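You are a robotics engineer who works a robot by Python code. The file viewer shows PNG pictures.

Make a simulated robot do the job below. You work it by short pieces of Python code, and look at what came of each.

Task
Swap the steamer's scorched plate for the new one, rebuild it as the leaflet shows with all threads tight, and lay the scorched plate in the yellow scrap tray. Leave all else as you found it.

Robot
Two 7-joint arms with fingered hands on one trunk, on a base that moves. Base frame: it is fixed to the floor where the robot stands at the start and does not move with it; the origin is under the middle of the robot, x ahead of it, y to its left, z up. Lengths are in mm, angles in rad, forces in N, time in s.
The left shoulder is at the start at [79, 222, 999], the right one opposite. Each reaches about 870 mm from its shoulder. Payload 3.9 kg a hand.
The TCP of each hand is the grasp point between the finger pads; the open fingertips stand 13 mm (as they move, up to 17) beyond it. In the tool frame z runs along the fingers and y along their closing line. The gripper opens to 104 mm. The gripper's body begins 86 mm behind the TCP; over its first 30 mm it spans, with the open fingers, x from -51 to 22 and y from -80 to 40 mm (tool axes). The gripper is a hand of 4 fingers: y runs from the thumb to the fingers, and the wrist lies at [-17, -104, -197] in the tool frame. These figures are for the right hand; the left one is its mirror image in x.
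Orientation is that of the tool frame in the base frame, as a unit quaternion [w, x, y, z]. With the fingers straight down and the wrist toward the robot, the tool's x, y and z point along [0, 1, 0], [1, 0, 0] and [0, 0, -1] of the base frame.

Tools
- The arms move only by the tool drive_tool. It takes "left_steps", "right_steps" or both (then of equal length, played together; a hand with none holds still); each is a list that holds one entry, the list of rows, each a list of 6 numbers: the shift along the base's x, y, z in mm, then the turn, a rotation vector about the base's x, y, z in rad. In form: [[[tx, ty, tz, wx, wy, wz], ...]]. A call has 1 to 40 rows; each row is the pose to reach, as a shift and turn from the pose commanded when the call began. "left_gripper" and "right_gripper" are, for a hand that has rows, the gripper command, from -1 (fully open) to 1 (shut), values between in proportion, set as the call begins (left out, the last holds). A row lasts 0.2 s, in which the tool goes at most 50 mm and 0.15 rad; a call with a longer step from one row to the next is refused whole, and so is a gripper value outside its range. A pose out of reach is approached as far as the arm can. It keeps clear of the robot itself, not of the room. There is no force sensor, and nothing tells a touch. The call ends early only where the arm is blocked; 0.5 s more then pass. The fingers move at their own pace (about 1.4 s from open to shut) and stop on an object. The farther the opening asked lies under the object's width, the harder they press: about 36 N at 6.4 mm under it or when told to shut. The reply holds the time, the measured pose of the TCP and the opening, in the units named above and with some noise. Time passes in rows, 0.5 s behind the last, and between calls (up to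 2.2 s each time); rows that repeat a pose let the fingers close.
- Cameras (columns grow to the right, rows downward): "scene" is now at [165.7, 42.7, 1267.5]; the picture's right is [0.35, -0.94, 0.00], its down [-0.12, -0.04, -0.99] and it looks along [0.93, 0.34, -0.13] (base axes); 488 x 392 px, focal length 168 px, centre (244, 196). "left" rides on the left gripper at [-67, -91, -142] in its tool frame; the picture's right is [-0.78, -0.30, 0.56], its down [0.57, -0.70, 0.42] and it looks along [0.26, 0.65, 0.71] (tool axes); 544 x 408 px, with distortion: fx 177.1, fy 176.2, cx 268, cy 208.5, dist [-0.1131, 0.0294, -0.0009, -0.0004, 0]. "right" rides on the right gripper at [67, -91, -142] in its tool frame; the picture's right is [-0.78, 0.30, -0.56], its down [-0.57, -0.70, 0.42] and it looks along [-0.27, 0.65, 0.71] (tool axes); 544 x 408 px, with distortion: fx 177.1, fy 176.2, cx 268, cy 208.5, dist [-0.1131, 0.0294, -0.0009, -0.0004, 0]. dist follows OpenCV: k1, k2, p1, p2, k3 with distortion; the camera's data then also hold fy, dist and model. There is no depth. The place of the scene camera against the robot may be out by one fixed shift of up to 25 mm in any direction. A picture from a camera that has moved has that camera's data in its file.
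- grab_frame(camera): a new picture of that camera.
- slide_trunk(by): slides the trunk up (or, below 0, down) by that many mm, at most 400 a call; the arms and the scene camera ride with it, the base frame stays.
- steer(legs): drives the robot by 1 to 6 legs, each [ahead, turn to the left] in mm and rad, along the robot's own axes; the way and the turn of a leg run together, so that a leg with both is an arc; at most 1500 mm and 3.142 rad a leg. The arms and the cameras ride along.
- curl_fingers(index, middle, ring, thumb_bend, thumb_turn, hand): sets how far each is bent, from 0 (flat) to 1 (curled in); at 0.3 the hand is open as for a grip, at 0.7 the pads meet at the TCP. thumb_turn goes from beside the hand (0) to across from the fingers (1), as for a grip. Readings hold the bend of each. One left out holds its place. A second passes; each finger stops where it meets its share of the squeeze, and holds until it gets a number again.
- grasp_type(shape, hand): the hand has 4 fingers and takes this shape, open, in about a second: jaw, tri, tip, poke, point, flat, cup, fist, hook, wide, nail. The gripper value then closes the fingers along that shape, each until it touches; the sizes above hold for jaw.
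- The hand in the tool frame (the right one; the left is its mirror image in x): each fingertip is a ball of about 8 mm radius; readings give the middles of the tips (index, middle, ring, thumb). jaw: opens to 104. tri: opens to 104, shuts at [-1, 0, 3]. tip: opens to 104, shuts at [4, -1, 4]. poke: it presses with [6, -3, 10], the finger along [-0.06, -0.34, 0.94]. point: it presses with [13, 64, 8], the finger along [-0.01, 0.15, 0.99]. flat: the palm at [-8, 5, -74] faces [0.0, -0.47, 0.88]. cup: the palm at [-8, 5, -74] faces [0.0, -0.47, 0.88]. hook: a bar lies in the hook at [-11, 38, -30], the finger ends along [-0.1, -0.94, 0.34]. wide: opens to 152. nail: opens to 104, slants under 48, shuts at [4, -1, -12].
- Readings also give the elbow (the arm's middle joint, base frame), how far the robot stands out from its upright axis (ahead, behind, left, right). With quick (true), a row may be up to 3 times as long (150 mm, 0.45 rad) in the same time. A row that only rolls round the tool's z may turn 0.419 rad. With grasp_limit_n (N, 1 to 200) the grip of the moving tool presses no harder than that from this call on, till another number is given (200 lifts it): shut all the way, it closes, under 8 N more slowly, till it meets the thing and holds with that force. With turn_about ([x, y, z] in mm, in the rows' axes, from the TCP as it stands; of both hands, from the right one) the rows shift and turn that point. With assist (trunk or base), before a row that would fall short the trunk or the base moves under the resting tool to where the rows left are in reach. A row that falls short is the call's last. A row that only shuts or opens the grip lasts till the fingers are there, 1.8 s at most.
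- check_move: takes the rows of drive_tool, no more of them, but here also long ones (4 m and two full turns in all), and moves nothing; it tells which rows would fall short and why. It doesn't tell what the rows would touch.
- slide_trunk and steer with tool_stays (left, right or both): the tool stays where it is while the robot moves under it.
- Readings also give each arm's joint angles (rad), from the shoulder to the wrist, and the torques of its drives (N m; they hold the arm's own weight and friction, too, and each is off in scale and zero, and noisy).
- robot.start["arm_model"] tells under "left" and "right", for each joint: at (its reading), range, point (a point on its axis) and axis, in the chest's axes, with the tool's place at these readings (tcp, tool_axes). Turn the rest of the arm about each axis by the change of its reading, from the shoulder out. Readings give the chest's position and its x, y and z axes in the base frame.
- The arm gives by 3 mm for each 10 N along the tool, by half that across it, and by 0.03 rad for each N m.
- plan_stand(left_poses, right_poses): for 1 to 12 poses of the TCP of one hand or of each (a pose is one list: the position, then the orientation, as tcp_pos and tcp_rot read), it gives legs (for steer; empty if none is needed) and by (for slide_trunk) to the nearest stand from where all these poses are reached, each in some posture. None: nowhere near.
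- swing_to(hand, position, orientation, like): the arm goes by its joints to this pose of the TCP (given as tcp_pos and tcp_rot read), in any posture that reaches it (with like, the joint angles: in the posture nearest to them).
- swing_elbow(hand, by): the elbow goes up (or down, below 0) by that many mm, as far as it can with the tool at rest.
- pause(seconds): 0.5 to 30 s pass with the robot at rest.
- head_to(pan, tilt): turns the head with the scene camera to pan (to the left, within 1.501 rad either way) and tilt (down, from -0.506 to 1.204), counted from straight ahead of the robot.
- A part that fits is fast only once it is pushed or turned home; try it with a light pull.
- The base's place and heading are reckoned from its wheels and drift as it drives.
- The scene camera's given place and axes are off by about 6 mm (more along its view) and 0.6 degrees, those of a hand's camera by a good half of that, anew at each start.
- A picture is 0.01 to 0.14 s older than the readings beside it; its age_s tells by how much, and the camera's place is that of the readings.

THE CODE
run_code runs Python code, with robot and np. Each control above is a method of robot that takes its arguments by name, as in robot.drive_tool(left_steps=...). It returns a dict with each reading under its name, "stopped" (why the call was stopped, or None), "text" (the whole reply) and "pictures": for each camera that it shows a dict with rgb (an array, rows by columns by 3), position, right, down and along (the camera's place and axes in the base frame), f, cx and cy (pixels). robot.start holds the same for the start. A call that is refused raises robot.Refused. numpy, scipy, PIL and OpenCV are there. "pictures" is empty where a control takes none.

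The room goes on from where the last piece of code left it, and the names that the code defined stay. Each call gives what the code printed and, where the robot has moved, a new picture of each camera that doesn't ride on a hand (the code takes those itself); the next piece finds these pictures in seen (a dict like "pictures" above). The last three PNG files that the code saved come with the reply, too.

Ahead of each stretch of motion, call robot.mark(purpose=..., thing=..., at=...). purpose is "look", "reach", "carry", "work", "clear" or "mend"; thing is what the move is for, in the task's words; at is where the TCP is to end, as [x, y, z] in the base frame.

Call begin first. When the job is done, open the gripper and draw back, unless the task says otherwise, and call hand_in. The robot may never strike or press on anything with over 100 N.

Request:
begin()

```text
The code runs in /workdir/runs/start0.
clock: 0.0
left_tcp_pos: [439.8, 417.7, 1073.7]
left_tcp_rot: [0.0, 0.707, 0.708, 0.0]
left_opening: 103.7
left_shape: jaw
left_bend: [0.3, 0.3, 0.3, 0.3, 0.98]
left_fingertips: [[-12.4, 59.1, 3.4], [10.2, 60.1, 4.2], [34.5, 60.1, 0.3], [-0.2, -59.7, 1.3]]
left_joint angles: [0.478, 1.316, 0.536, 2.056, 1.44, -2.009, 0.483]
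left_joint torques: [9.18, 11.56, 7.07, 0.64, -0.96, 0.41, 0.1]
left_elbow: [164.9, 497.8, 967.9]
right_tcp_pos: [462.8, -96.9, 1105.4]
right_tcp_rot: [0.0, 0.707, 0.707, 0.0]
right_opening: 103.7
right_shape: jaw
right_bend: [0.3, 0.3, 0.3, 0.3, 0.98]
right_fingertips: [[11.7, 59.3, 3.4], [-11.0, 60.7, 4.3], [-35.1, 59.5, -0.3], [0.1, -60.2, 1.0]]
right_joint angles: [1.648, 1.117, -0.646, 1.778, -1.709, 1.923, -2.187]
right_joint torques: [12.97, 3.07, 6.35, -1.64, -0.07, -0.43, 0.06]
right_elbow: [296.6, -396.4, 1116.1]
trunk travel left (down, up): [-450.0, 490.0]
robot x, y, heading: [1.4, -0.6, -0.002]
stands out: [540.0, 237.0, 573.0, 472.0]
chest position: [0.5, 1.4, 996.0]
chest axes: [[1.0, 0.0, -0.0002], [0.0, 1.0, -0.0001], [0.0002, 0.0001, 1.0]]
head pan, tilt: [0.353, 0.129]
at 0 s; pictures: scene
```

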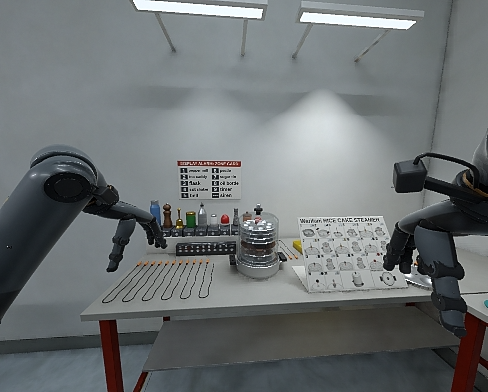

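```python
from PIL import Image
import cv2, os, json
print(robot.start.keys())
print({k:v for k,v in robot.start.items() if k not in ('pictures',)})
def save(p,name,scale=2,box=None):
    im=Image.fromarray(np.asarray(p['rgb']).astype(np.uint8))
    if box: im=im.crop(box)
    im=im.resize((int(im.width*scale),int(im.height*scale)),Image.BICUBIC)
    im.save(name)
for c in ['scene','left','right']:
    r=robot.grab_frame(camera=c)
    print(r.keys())
    p=r['pictures'][c]
    print({k:v for k,v in p.items() if k!='rgb'})
    save(p,c+'.png',3 if c=='scene' else 2)
```

```text
dict_keys(['stopped', 'text', 'clock', 'left_tcp_pos', 'left_tcp_rot', 'left_opening', 'left_shape', 'left_bend', 'left_fingertips', 'left_joint angles', 'left_joint torques', 'left_elbow', 'right_tcp_pos', 'right_tcp_rot', 'right_opening', 'right_shape', 'right_bend', 'right_fingertips', 'right_joint angles', 'right_joint torques', 'right_elbow', 'trunk travel left (down, up)', 'robot x, y, heading', 'stands out', 'chest position', 'chest axes', 'head pan, tilt', 'pictures', 'arm_model'])
{'stopped': None, 'text': 'clock: 0.0\nleft_tcp_pos: [439.8, 417.7, 1073.7]\nleft_tcp_rot: [0.0, 0.707, 0.708, 0.0]\nleft_opening: 103.7\nleft_shape: jaw\nleft_bend: [0.3, 0.3, 0.3, 0.3, 0.98]\nleft_fingertips: [[-12.4, 59.1, 3.4], [10.2, 60.1, 4.2], [34.5, 60.1, 0.3], [-0.2, -59.7, 1.3]]\nleft_joint angles: [0.478, 1.316, 0.536, 2.056, 1.44, -2.009, 0.483]\nleft_joint torques: [9.18, 11.56, 7.07, 0.64, -0.96, 0.41, 0.1]\nleft_elbow: [164.9, 497.8, 967.9]\nright_tcp_pos: [462.8, -96.9, 1105.4]\nright_tcp_rot: [0.0, 0.707, 0.707, 0.0]\nright_opening: 103.7\nright_shape: jaw\nright_bend: [0.3, 0.3, 0.3, 0.3, 0.98]\nright_fingertips: [[11.7, 59.3, 3.4], [-11.0, 60.7, 4.3], [-35.1, 59.5, -0.3], [0.1, -60.2, 1.0]]\nright_joint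 angles: [1.648, 1.117, -0.646, 1.778, -1.709, 1.923, -2.187]\nright_joint torques: [12.97, 3.07, 6.35, -1.64, -0.07, -0.43, 0.06]\nright_elbow: [296.6, -396.4, 1116.1]\ntrunk travel left (down, up): [-450.0, 490.0]\nrobot x, y, heading: [1.4, -0.6, -0.002]\nstands out: [540.0, 237.0, 573.0, 472.0]\nchest position: [0.5, 1.4, 996.0]\nchest axes: [[1.0, 0.0, -0.0002], [0.0, 1.0, -0.0001], [0.0002, 0.0001, 1.0]]\nhead pan, tilt: [0.353, 0.129]', 'clock': 0.0, 'left_tcp_pos': [439.8, 417.7, 1073.7], 'left_tcp_rot': [0.0, 0.707, 0.708, 0.0], 'left_opening': 103.7, 'left_shape': 'jaw', 'left_bend': [0.3, 0.3, 0.3, 0.3, 0.98], 'left_fingertips': [[-12.4, 59.1, 3.4], [10.2, 60.1, 4.2], [34.5, 60.1, 0.3], [-0.2, -59.7, 1.3]], 'left_joint angles': [0.478, 1.316, 0.536, 2.056, 1.44, -2.009, 0.483], 'left_joint torques': [9.18, 11.56, 7.07, 0.64, -0.96, 0.41, 0.1], 'left_elbow': [164.9, 497.8, 967.9], 'right_tcp_pos': [462.8, -96.9, 1105.4], 'right_tcp_rot': [0.0, 0.707, 0.707, 0.0], 'right_opening': 103.7, 'right_shape': 'jaw', 'right_bend': [0.3, 0.3, 0.3, 0.3, 0.98], 'right_fingertips': [[11.7, 59.3, 3.4], [-11.0, 60.7, 4.3], [-35.1, 59.5, -0.3], [0.1, -60.2, 1.0]], 'right_joint angles': [1.648, 1.117, -0.646, 1.778, -1.709, 1.923, -2.187], 'right_joint torques': [12.97, 3.07, 6.35, -1.64, -0.07, -0.43, 0.06], 'right_elbow': [296.6, -396.4, 1116.1], 'trunk travel left (down, up)': [-450.0, 490.0], 'robot x, y, heading': [1.4, -0.6, -0.002], 'stands out': [540.0, 237.0, 573.0, 472.0], 'chest position': [0.5, 1.4, 996.0], 'chest axes': [[1.0, 0.0, -0.0002], [0.0, 1.0, -0.0001], [0.0002, 0.0001, 1.0]], 'head pan, tilt': [0.353, 0.129], 'arm_model': {'left': {'at': [0.47839, 1.31528, 0.53512, 2.0567, 1.43955, -2.00852, 0.48276], 'range': [[-1.15192, 2.96706], [-0.40143, 2.56563], [-2.56563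, 2.56563], [0.03491, 2.51327], [-2.86234, 2.86234], [-2.00713, 2.00713], [-3.00197, 3.00197]], 'point': [[69.9, 153.4, 0.1], [79.3, 222.3, 2.3], [100.4, 304.7, -14.7], [166.3, 497.8, -29.8], [222.6, 477.3, 66.1], [334.7, 434.4, 273.7], [367.8, 434.4, 229.7]], 'axis': [[0.0, -0.9553, -0.2956], [0.8877, -0.1361, 0.4399], [-0.2428, -0.95, 0.1961], [0.7892, -0.311, -0.5295], [-0.3854, 0.4205, -0.8214], [-0.3707, -0.8857, -0.2795], [-0.602, -0.0001, 0.7985]], 'slides': [False, False, False, False, False, False, False], 'tcp': [439.2, 417.6, 77.1], 'tool_axes': [[0.0, 1.0, 0.0001], [1.0, 0.0, 0.0002], [0.0002, 0.0001, -1.0]]}, 'right': {'at': [1.64829, 1.11684, -0.64577, 1.77919, -1.70938, 1.92248, -2.18725], 'range': [[-1.15192, 2.96706], [-0.40143, 2.56563], [-2.56563, 2.56563], [0.03491, 2.51327], [-2.86234, 2.86234], [-2.00713, 2.00713], [-3.00197, 3.00197]], 'point': [[69.9, -153.6, 0.1], [90.3, -216.6, 21.2], [149.5, -275.7, 44.3], [298.9, -394.4, 118.1], [345.7, -326.8, 195.7], [358.0, -113.7, 305.0], [391.1, -113.7, 261.0]], 'axis': [[0.0, -0.9554, 0.2954], [0.0775, -0.2945, -0.9525], [0.6825, -0.6808, 0.266], [-0.6271, -0.3584, 0.6916], [0.2261, 0.7659, 0.6019], [-0.6516, 0.5782, -0.491], [0.6018, 0.0001, -0.7986]], 'slides': [False, False, False, False, False, False, False], 'tcp': [462.5, -96.9, 108.4], 'tool_axes': [[0.0, 1.0, 0.0001], [1.0, 0.0, 0.0], [0.0, 0.0001, -1.0]]}}}
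dict_keys(['stopped', 'text', 'taken', 'pictures'])
{'position': array([ 165.7,   42.7, 1267.5]), 'right': array([ 0.3461, -0.9382,  0.    ]), 'down': array([-0.1209, -0.0446, -0.9917]), 'along': array([ 0.9304,  0.3432, -0.1288]), 'f': 167.5, 'cx': 244.0, 'cy': 196.0, 'age_s': 0.037}
dict_keys(['stopped', 'text', 'taken', 'pictures'])
{'position': array([ 348.6,  349.8, 1215.2]), 'right': array([-0.2963, -0.7755, -0.5575]), 'down': array([-0.7008,  0.5731, -0.425 ]), 'along': array([ 0.649 ,  0.2648, -0.7132]), 'f': 177.1, 'cx': 268.0, 'cy': 208.5, 'fy': 176.2, 'dist': array([-0.1131,  0.0294, -0.0009, -0.0004,  0.    ]), 'model': 'radial', 'age_s': 0.029}
dict_keys(['stopped', 'text', 'taken', 'pictures'])
{'position': array([ 370.8,  -31. , 1247.4]), 'right': array([ 0.2952, -0.7757,  0.5579]), 'down': array([-0.7022, -0.5721, -0.4238]), 'along': array([ 0.6479, -0.2666, -0.7136]), 'f': 177.1, 'cx': 268.0, 'cy': 208.5, 'fy': 176.2, 'dist': array([-0.1131,  0.0294, -0.0009, -0.0004,  0.    ]), 'model': 'radial', 'age_s': 0.036}
at 0 s; pictures: scene.png, left.png, right.png
```

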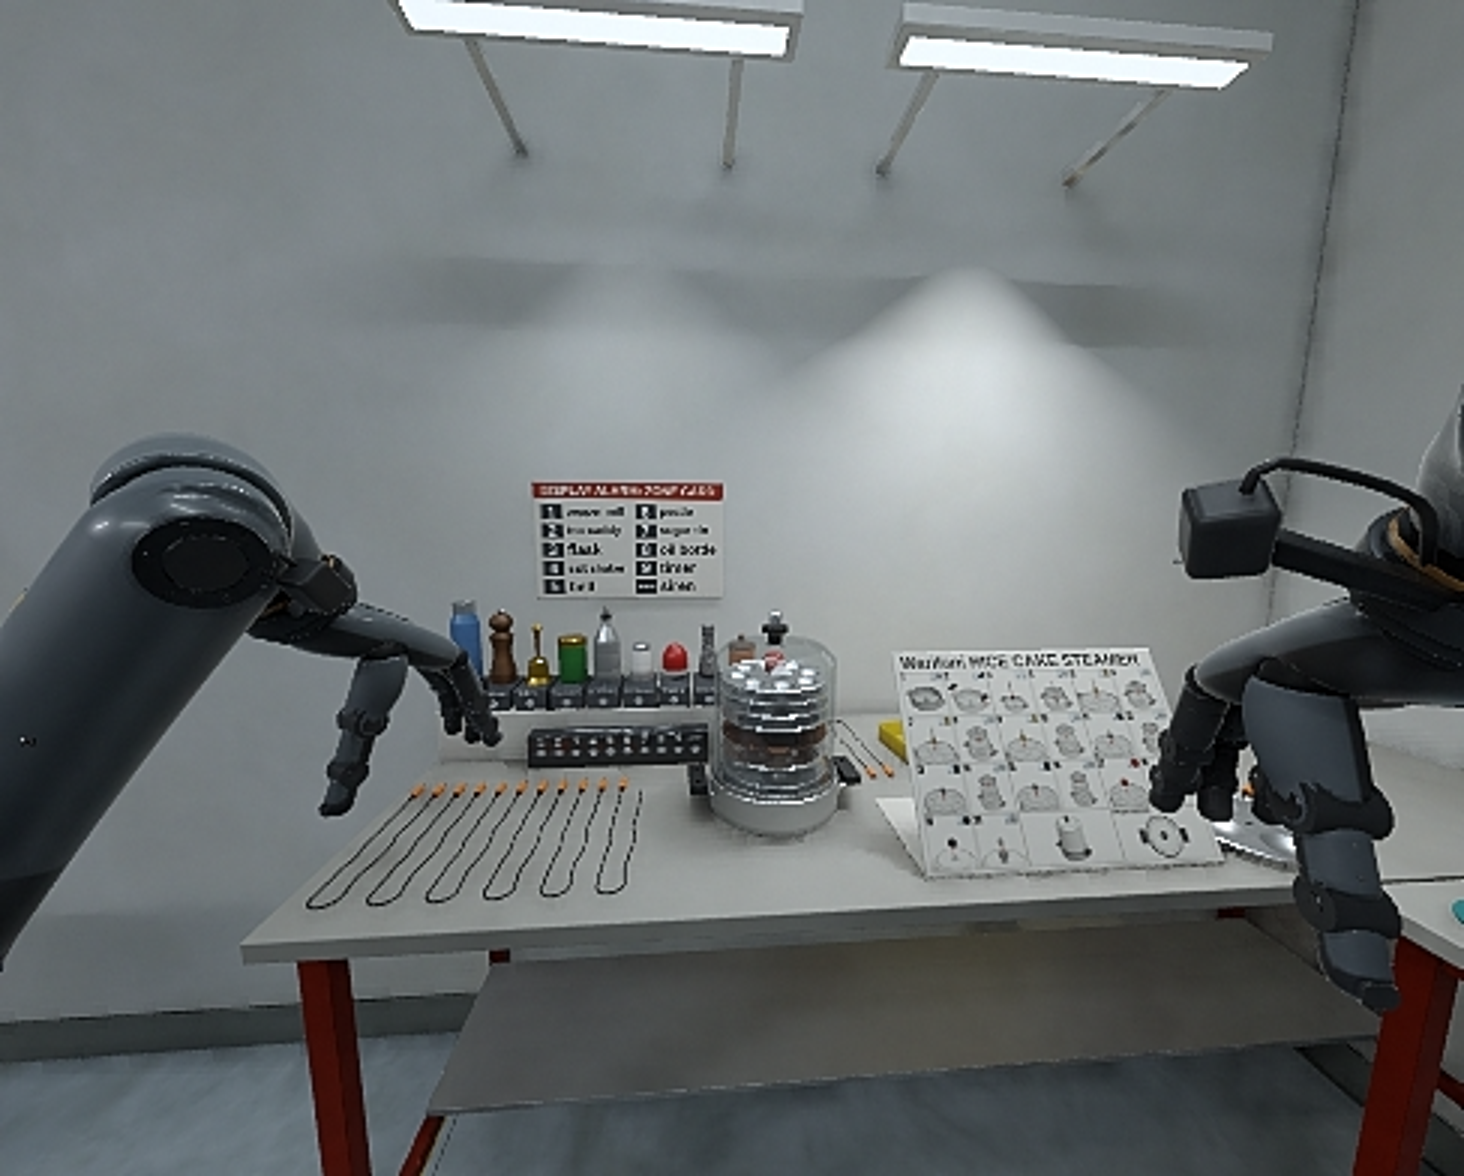

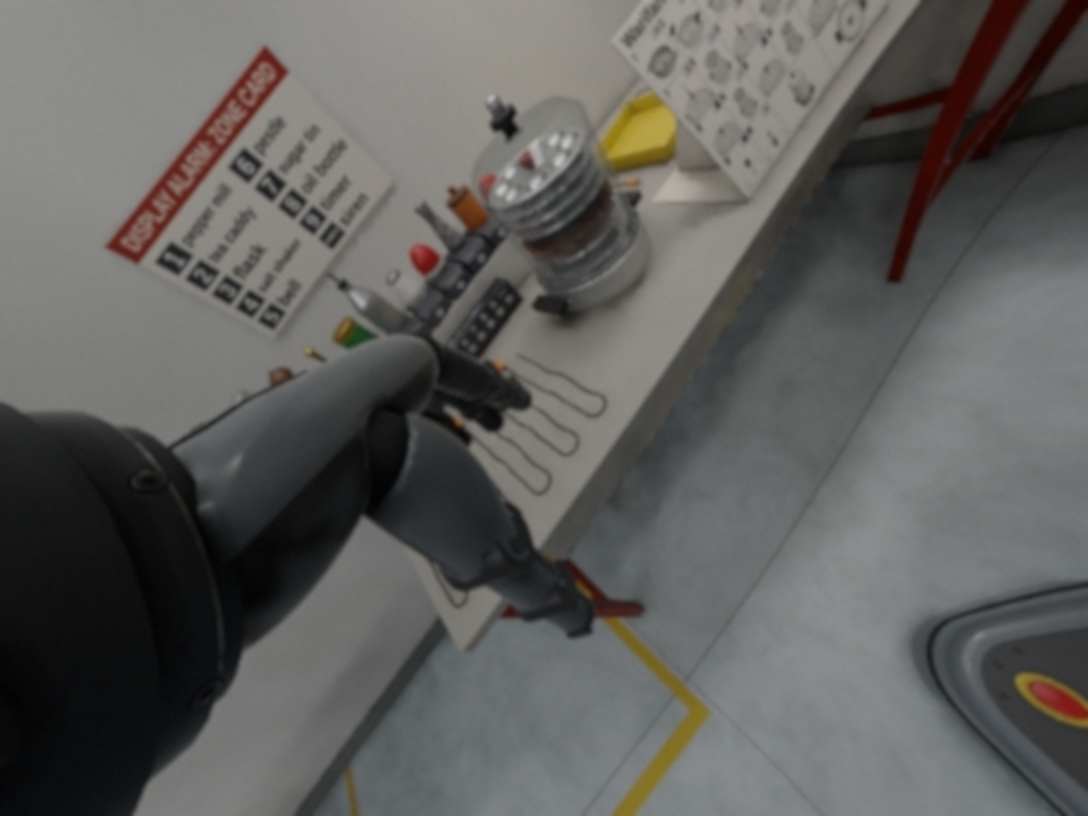

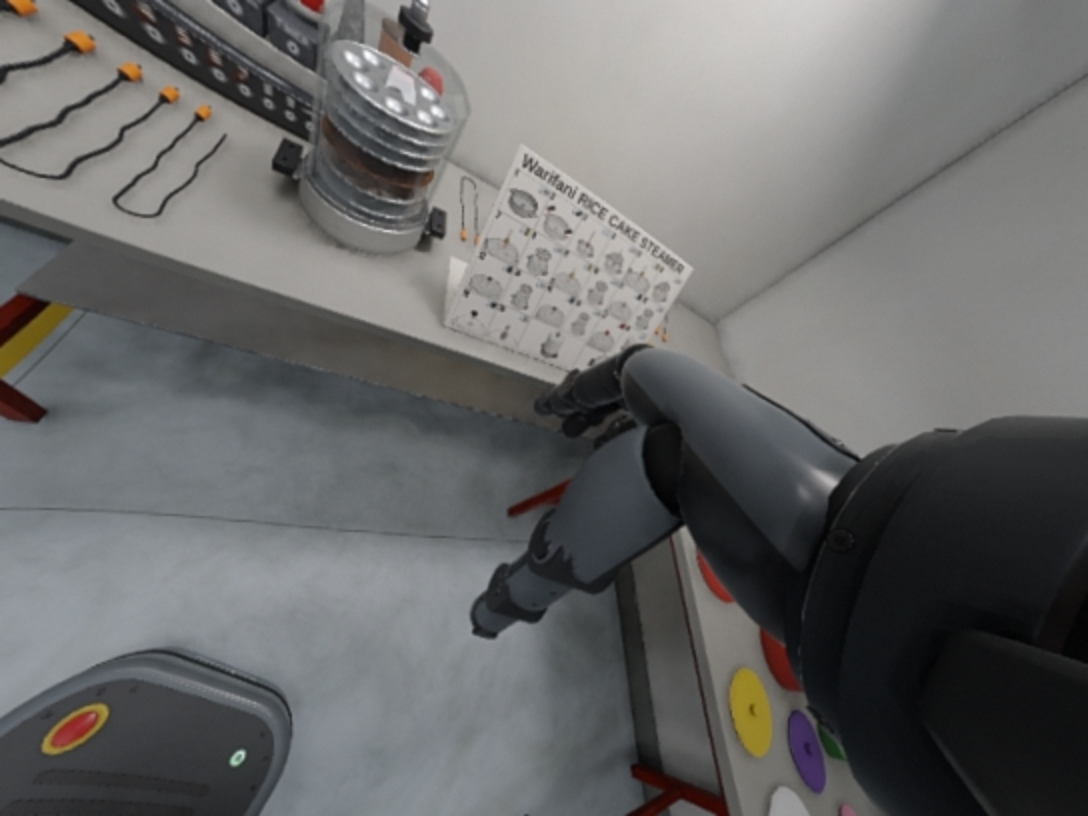

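```python
from scipy.spatial.transform import Rotation as Rot
from PIL import ImageDraw
def ray(p,u,v):
    if 'dist' in p:
        K=np.array([[p['f'],0,p['cx']],[0,p['fy'],p['cy']],[0,0,1.]])
        xy=cv2.undistortPointsIter(np.array([[[u,v]]],float),K,np.array(p['dist'],float),None,None,(cv2.TERM_CRITERIA_COUNT|cv2.TERM_CRITERIA_EPS,100,1e-9))[0,0]
    else:
        xy=np.array([(u-p['cx'])/p['f'],(v-p['cy'])/p['f']])
    d=xy[0]*np.array(p['right'])+xy[1]*np.array(p['down'])+np.array(p['along'])
    return np.array(p['position'],float),d/np.linalg.norm(d)
def proj(p,P):
    P=np.atleast_2d(np.array(P,float))-np.array(p['position'])
    x=P@np.array(p['right']);y=P@np.array(p['down']);z=P@np.array(p['along'])
    x=x/z;y=y/z
    if 'dist' in p:
        k1,k2,p1,p2,k3=p['dist'];r2=x*x+y*y
        s=1+k1*r2+k2*r2*r2+k3*r2**3
        xd=x*s+2*p1*x*y+p2*(r2+2*x*x);yd=y*s+p1*(r2+2*y*y)+2*p2*x*y
        return np.stack([p['cx']+p['f']*xd,p['cy']+p['fy']*yd],1)
    return np.stack([p['cx']+p['f']*x,p['cy']+p['f']*y],1)
def onz(p,u,v,z):
    o,d=ray(p,u,v);return o+d*(z-o[2])/d[2]
def tri(*obs):
    A=np.zeros((3,3));b=np.zeros(3);R=[]
    for p,u,v in obs:
        o,d=ray(p,u,v);M=np.eye(3)-np.outer(d,d);A+=M;b+=M@o;R.append((o,M))
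    X=np.linalg.solve(A,b)
    return X.round(1),[round(float(np.linalg.norm(M@(X-o))),1) for o,M in R]
def grab(c): return robot.grab_frame(camera=c)['pictures'][c]
def grabn(c,n=6):
    ps=[grab(c) for i in range(n)]
    p=dict(ps[-1]);p['rgb']=np.mean([q['rgb'].astype(float) for q in ps],0);return p
def zoom(p,name,box,scale=6,grid=10,pts=None,gain=1):
    x0,y0,x1,y1=box
    a=np.clip(np.asarray(p['rgb'],float)*gain,0,255).astype(np.uint8)
    im=Image.fromarray(a).crop(box).resize((int((x1-x0)*scale),int((y1-y0)*scale)),Image.BICUBIC)
    d=ImageDraw.Draw(im)
    if grid:
        for x in range((x0//grid+1)*grid,x1,grid):
            X=(x-x0+.5)*scale; d.line([X,0,X,8],fill=(255,0,0)); d.text((X+2,8),str(x),fill=(255,0,0))
        for y in range((y0//grid+1)*grid,y1,grid):
            Y=(y-y0+.5)*scale; d.line([0,Y,8,Y],fill=(255,0,0)); d.text((10,Y-5),str(y),fill=(255,0,0))
    if pts is not None:
        for u,v in proj(p,pts):
            X=(u-x0+.5)*scale;Y=(v-y0+.5)*scale
            d.ellipse([X-1.5,Y-1.5,X+1.5,Y+1.5],fill=(0,255,0))
    im.save(name)
S0=grabn('scene');L0=grabn('left');R0=grabn('right')
print('knob',tri((S0,258,204),(L0,246.5,50.5),(R0,211,1)))
print('bench FL corner',tri((S0,81,315),(L0,231,324)))
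print('leaflet TL',tri((S0,297.5,217),(L0,306,20),(R0,260.5,72.5)))
print('leaflet BL',tri((S0,309,292),(L0,374,99),(R0,222,162.5)))
print('leaflet TR',tri((S0,382.5,215.5),(R0,346.5,134)))
zoom(S0,'a.png',(215,190,440,310),6)
zoom(R0,'b.png',(120,0,360,200),5)
```

```text
knob (array([ 944.7,  263.7, 1116.1]), [9.4, 2.9, 8.7])
bench FL corner (array([461.3, 757.3, 781.6]), [0.6, 0.6])
leaflet TL (array([ 970.2,   80.9, 1062.7]), [10.3, 3.8, 9.7])
leaflet BL (array([834.9,  18.6, 796.4]), [7.5, 4.9, 7.6])
leaflet TR (array([ 751. , -165.5, 1151.2]), [5.1, 5.1])
at 0 s; pictures: a.png, b.png
```

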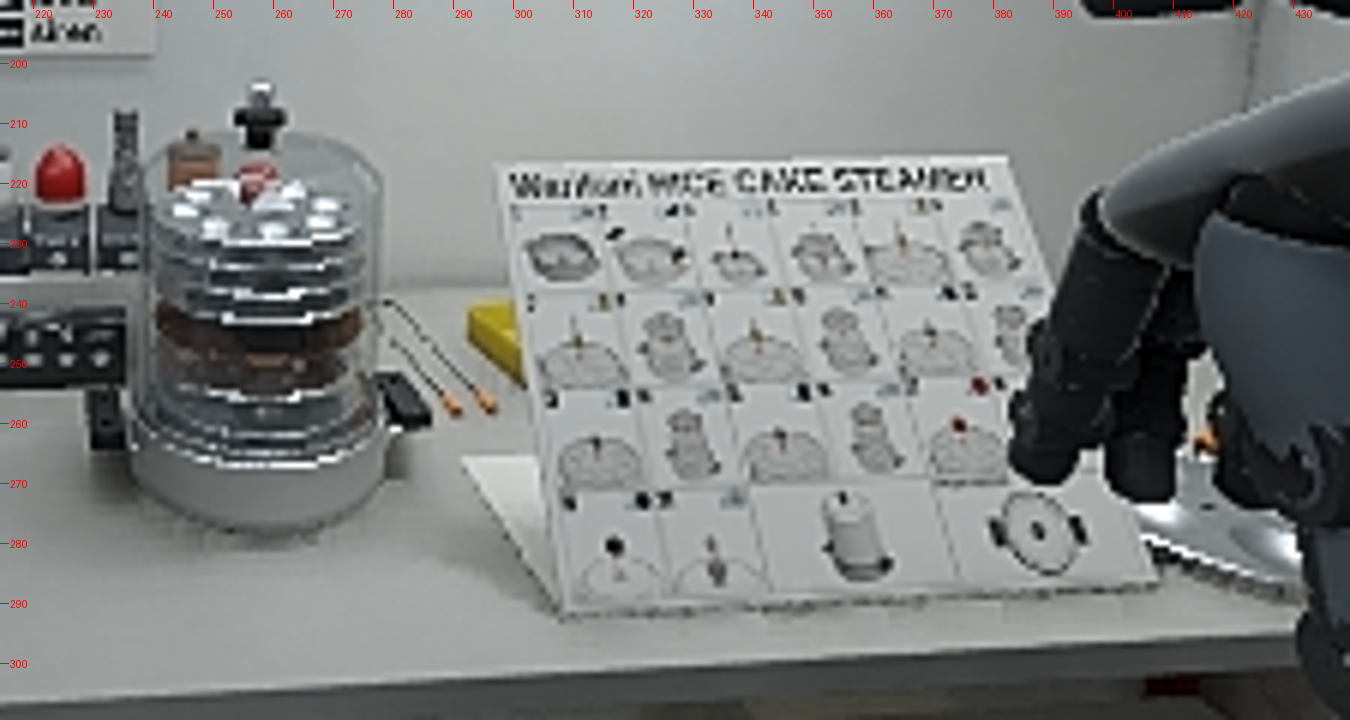

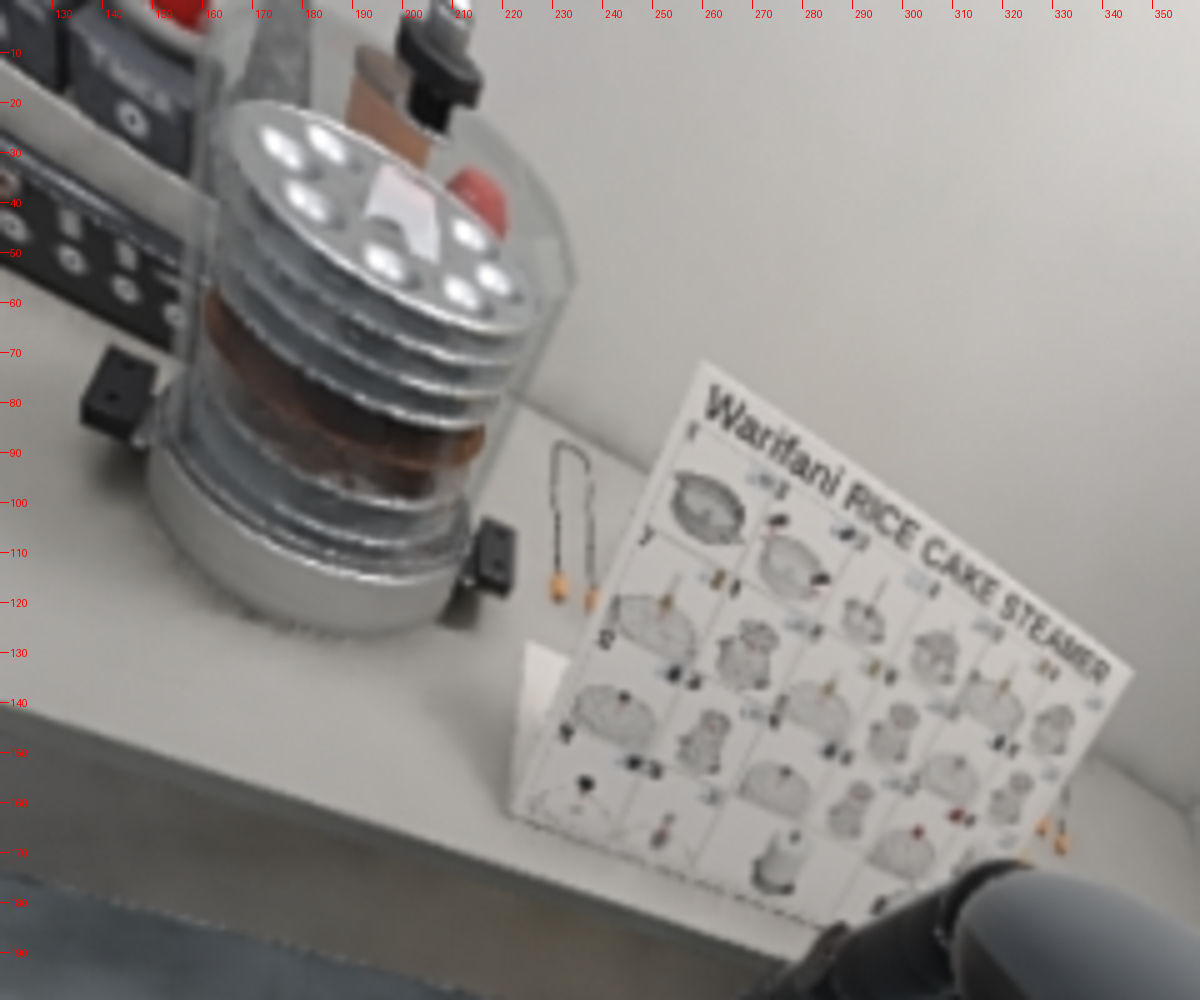

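```python
for z in (780,800):
    print(z)
    for n,(u,v) in dict(FL=(81,315),F1=(215,307),F2=(430,295),BL=(146,253),B=(290,238),pot=(257,278),lfBL=(308,292.5),lfBR=(407,286),lfback=(291,266)).items():
        print(n,onz(S0,u,v,z).round())
    for n,(u,v) in dict(F1=(120,141),F2=(278,192),F0=(1,99),lfBL=(222,162.5),lfback=(224.5,128.5),corner=(358,161),B=(224,79)).items():
        print('R',n,onz(R0,u,v,z).round())
    for n,(u,v) in dict(FL=(231,324),F2=(460,0),lfBL=(374,99),lfback=(326,100)).items():
        print('L',n,onz(L0,u,v,z).round())
zoom(S0,'a.png',(370,200,488,392),6)
zoom(L0,'b.png',(220,0,460,180),5)
zoom(R0,'c.png',(290,200,480,408),5)
```

```text
780
FL [463. 759. 780.]
F1 [656. 338. 780.]
F2 [1013. -452.  780.]
BL [884. 960. 780.]
B [1451.  139.  780.]
pot [878. 240. 780.]
lfBL [857.  14. 780.]
lfBR [1051. -395.  780.]
lfback [1042.   98.  780.]
R F1 [671. 272. 780.]
R F2 [ 902. -218.  780.]
R F0 [594. 448. 780.]
R lfBL [843.  25. 780.]
R lfback [1012.  109.  780.]
R corner [1924. -833.  780.]
R B [1359.  310.  780.]
L FL [461. 759. 780.]
L F2 [ 979. -375.  780.]
L lfBL [860.   7. 780.]
L lfback [1040.   91.  780.]
800
FL [451. 730. 800.]
F1 [636. 326. 800.]
F2 [ 979. -431.  800.]
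BL [854. 922. 800.]
B [1398.  135.  800.]
pot [849. 232. 800.]
lfBL [829.  15. 800.]
lfBR [1015. -377.  800.]
lfback [1006.   95.  800.]
R F1 [658. 259. 800.]
R F2 [ 880. -210.  800.]
R F0 [584. 428. 800.]
R lfBL [823.  22. 800.]
R lfback [985. 103. 800.]
R corner [1858. -798.  800.]
R B [1317.  296.  800.]
L FL [456. 740. 800.]
L F2 [ 950. -342.  800.]
L lfBL [837.  22. 800.]
L lfback [1008.  103.  800.]
at 0 s; pictures: a.png, b.png, c.png
```

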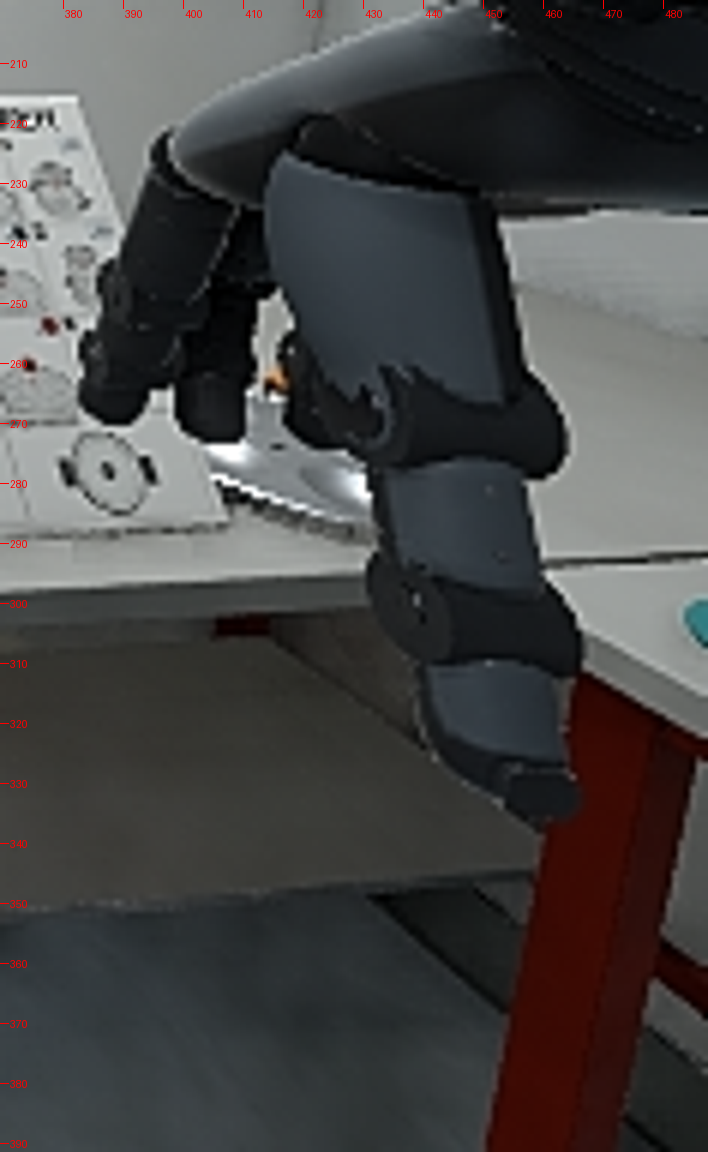

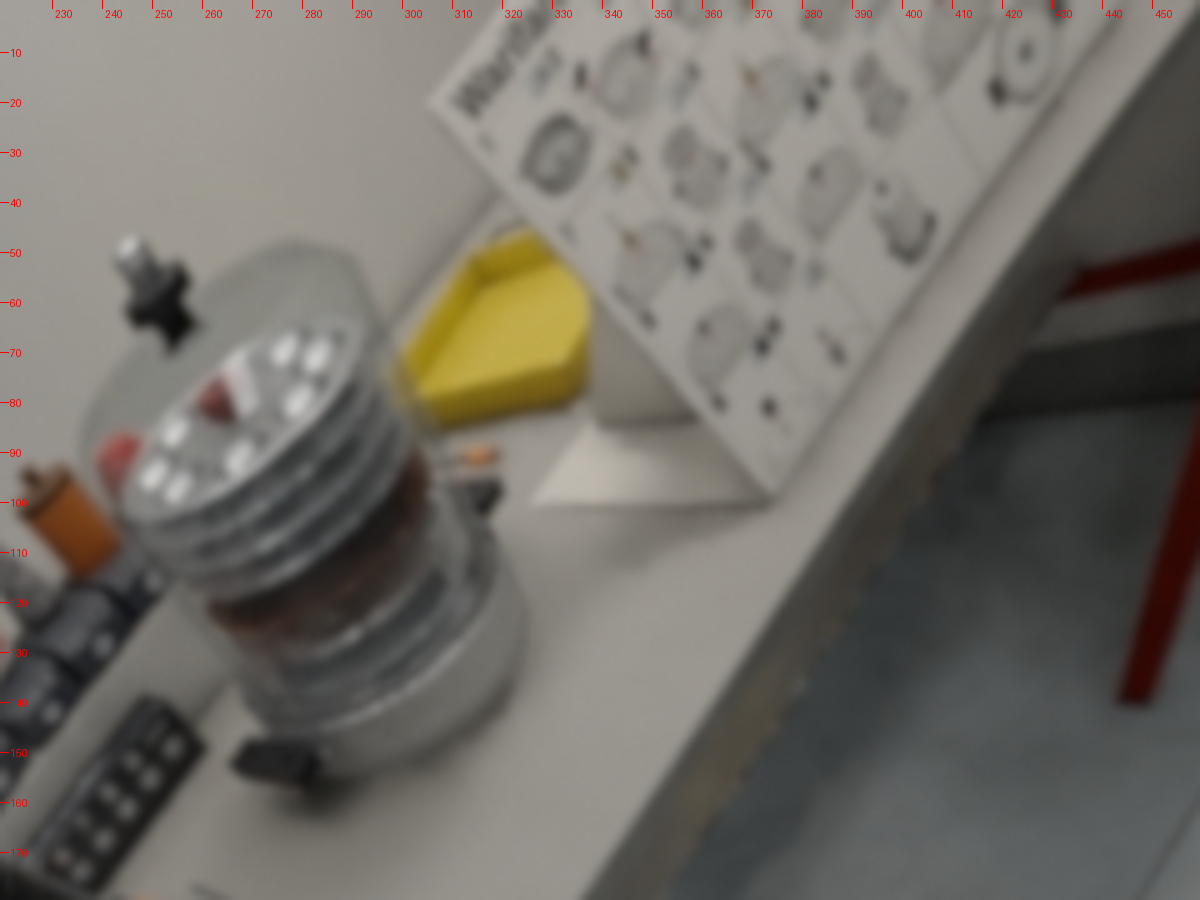

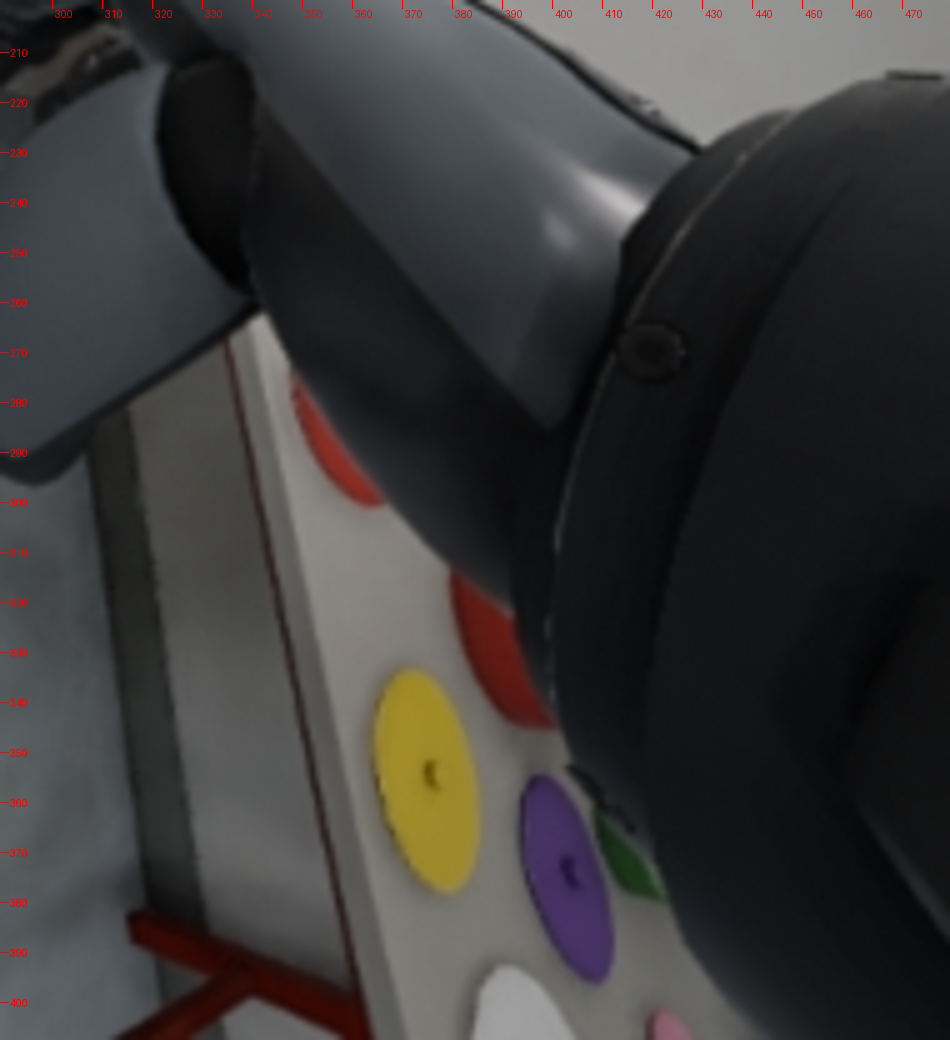

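```python
TH=0.426
def tob(P,th=None):
    th=TH if th is None else th
    P=np.array(P,float);c,s=np.cos(th),np.sin(th)
    return np.array([c*P[0]+s*P[1],-s*P[0]+c*P[1],P[2]]).round(0)
for uv in [(340,263),(353,335),(372,407),(375,355)]:
    print('side',tob(onz(R0,*uv,785)))
for uv in [(462,295),(488,315),(488,291),(430,288),(408,278)]:
    print('S',tob(onz(S0,*uv,785)))
for z in (200,300):
  for uv in [(85,325),(140,345),(145,380)]: print('base',onz(R0,*uv,z).round())
robot.mark(purpose='look',thing='new plate and the bench',at=[462.8,-96.9,1105.4])
r=robot.head_to(pan=-0.45,tilt=0.5)
S1=grabn('scene');save(S1,'a.png',3)
```

```text
side [ 459. -882.  785.]
side [ 183. -870.  785.]
side [ -24. -890.  785.]
side [  94. -992.  785.]
S [ 721. -950.  785.]
S [ 627. -909.  785.]
S [  734. -1090.   785.]
S [ 769. -871.  785.]
S [ 840. -850.  785.]
base [235.  98. 200.]
base [ 237. -125.  200.]
base [ 143. -218.  200.]
base [248.  86. 300.]
base [ 249. -116.  300.]
base [ 164. -201.  300.]
at 2 s; pictures: scene, a.png
```

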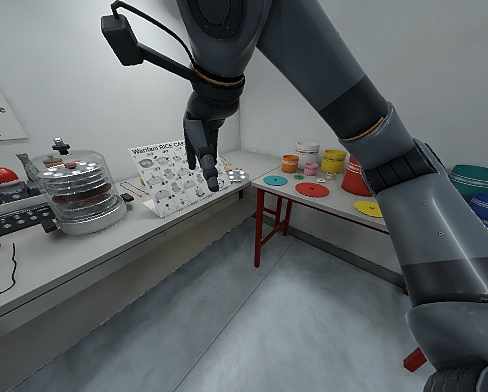

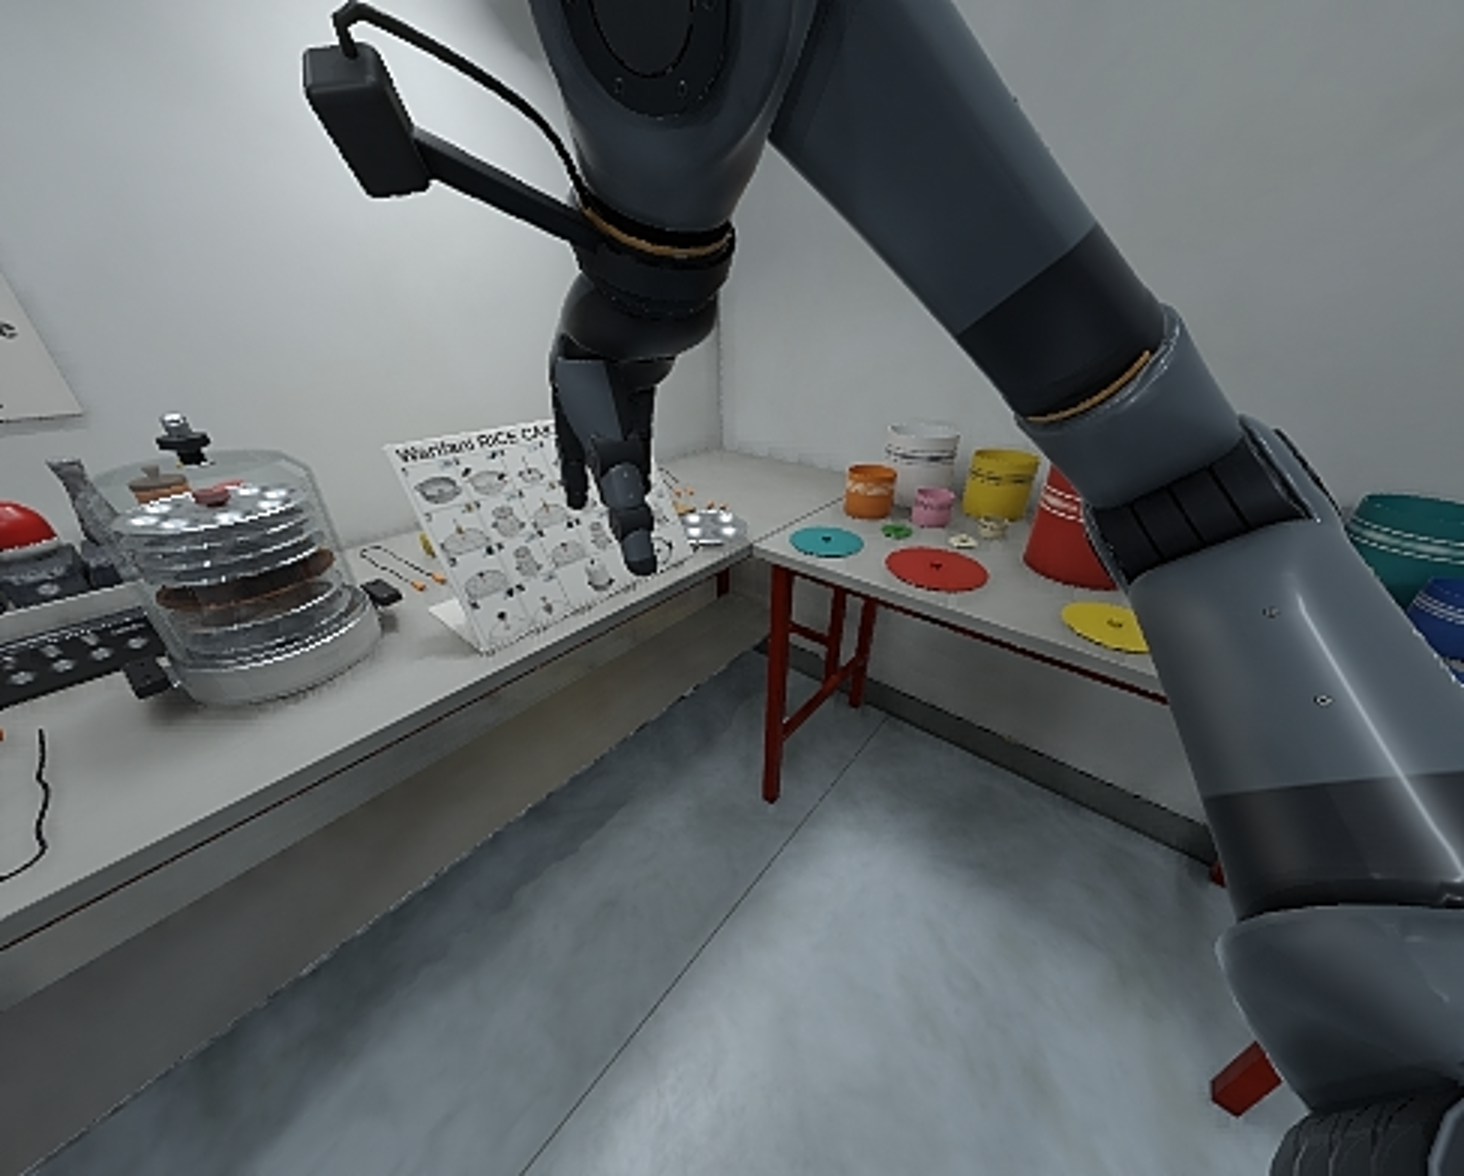

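```python
def fromb(P,th=None):
    th=TH if th is None else th
    c,s=np.cos(th),np.sin(th)
    return np.array([c*P[0]-s*P[1],s*P[0]+c*P[1],P[2]],float)
print(tob(onz(S1,238,176,795)),tob(onz(S1,250,181,785)),tob(onz(S1,0,305,785)),tob(onz(S1,385,220,785)))
T=fromb([410,-290,0]);h=np.arctan2(T[1],T[0]);d=np.hypot(T[0],T[1]);print(T,h,d)
robot.mark(purpose='reach',thing='steamer',at=list(fromb([850,128,1330])))
r=robot.slide_trunk(by=260)
r=robot.steer(legs=[[0,float(h)],[float(d),0],[0,float(TH-h)]])
print(r['stopped'])
r=robot.head_to(pan=0,tilt=0.85)
print(r['text'])
S2=grabn('scene');save(S2,'a.png',3)
L2=grabn('left');save(L2,'b.png',2)
R2=grabn('right');save(R2,'c.png',2)
```

```text
[ 840. -908.  795.] [ 738. -911.  785.] [739.  96. 785.] [  29. -953.  785.]
[493.19381036 -94.65656564   0.        ] -0.18961988942910993 502.19518117958876
None
clock: 12.3
left_tcp_pos: [729.4, 463.9, 1334.1]
left_tcp_rot: [-0.001, 0.54, 0.842, 0.0]
left_opening: 103.7
left_shape: jaw
left_bend: [0.3, 0.3, 0.3, 0.3, 0.98]
left_fingertips: [[-12.4, 59.1, 3.4], [10.2, 60.1, 4.2], [34.5, 60.1, 0.3], [-0.2, -59.7, 1.3]]
left_joint angles: [0.482, 1.318, 0.534, 2.054, 1.442, -2.011, 0.483]
left_joint torques: [9.02, 11.64, 7.03, 0.56, -0.97, 0.38, 0.07]
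left_elbow: [450.4, 420.1, 1226.3]
right_tcp_pos: [967.2, 4.0, 1365.6]
right_tcp_rot: [0.0, 0.539, 0.843, 0.0]
right_opening: 103.7
right_shape: jaw
right_bend: [0.3, 0.3, 0.3, 0.3, 0.98]
right_fingertips: [[11.7, 59.3, 3.4], [-11.0, 60.7, 4.3], [-35.8, 60.4, 0.1], [0.1, -60.2, 1.0]]
right_joint angles: [1.655, 1.119, -0.651, 1.775, -1.707, 1.922, -2.189]
right_joint torques: [13.09, 3.0, 6.3, -1.69, -0.03, -0.4, 0.06]
right_elbow: [941.2, -332.9, 1375.3]
trunk travel left (down, up): [-709.0, 231.0]
robot x, y, heading: [504.9, -99.6, 0.426]
stands out: [540.0, 242.0, 573.0, 472.0]
chest position: [505.5, -100.5, 1255.0]
chest axes: [[0.9089, 0.4171, -0.0002], [-0.4171, 0.9089, -0.0001], [0.0001, 0.0002, 1.0]]
head pan, tilt: [0.002, 0.85]
at 12 s; pictures: scene, a.png, b.png, c.png
```

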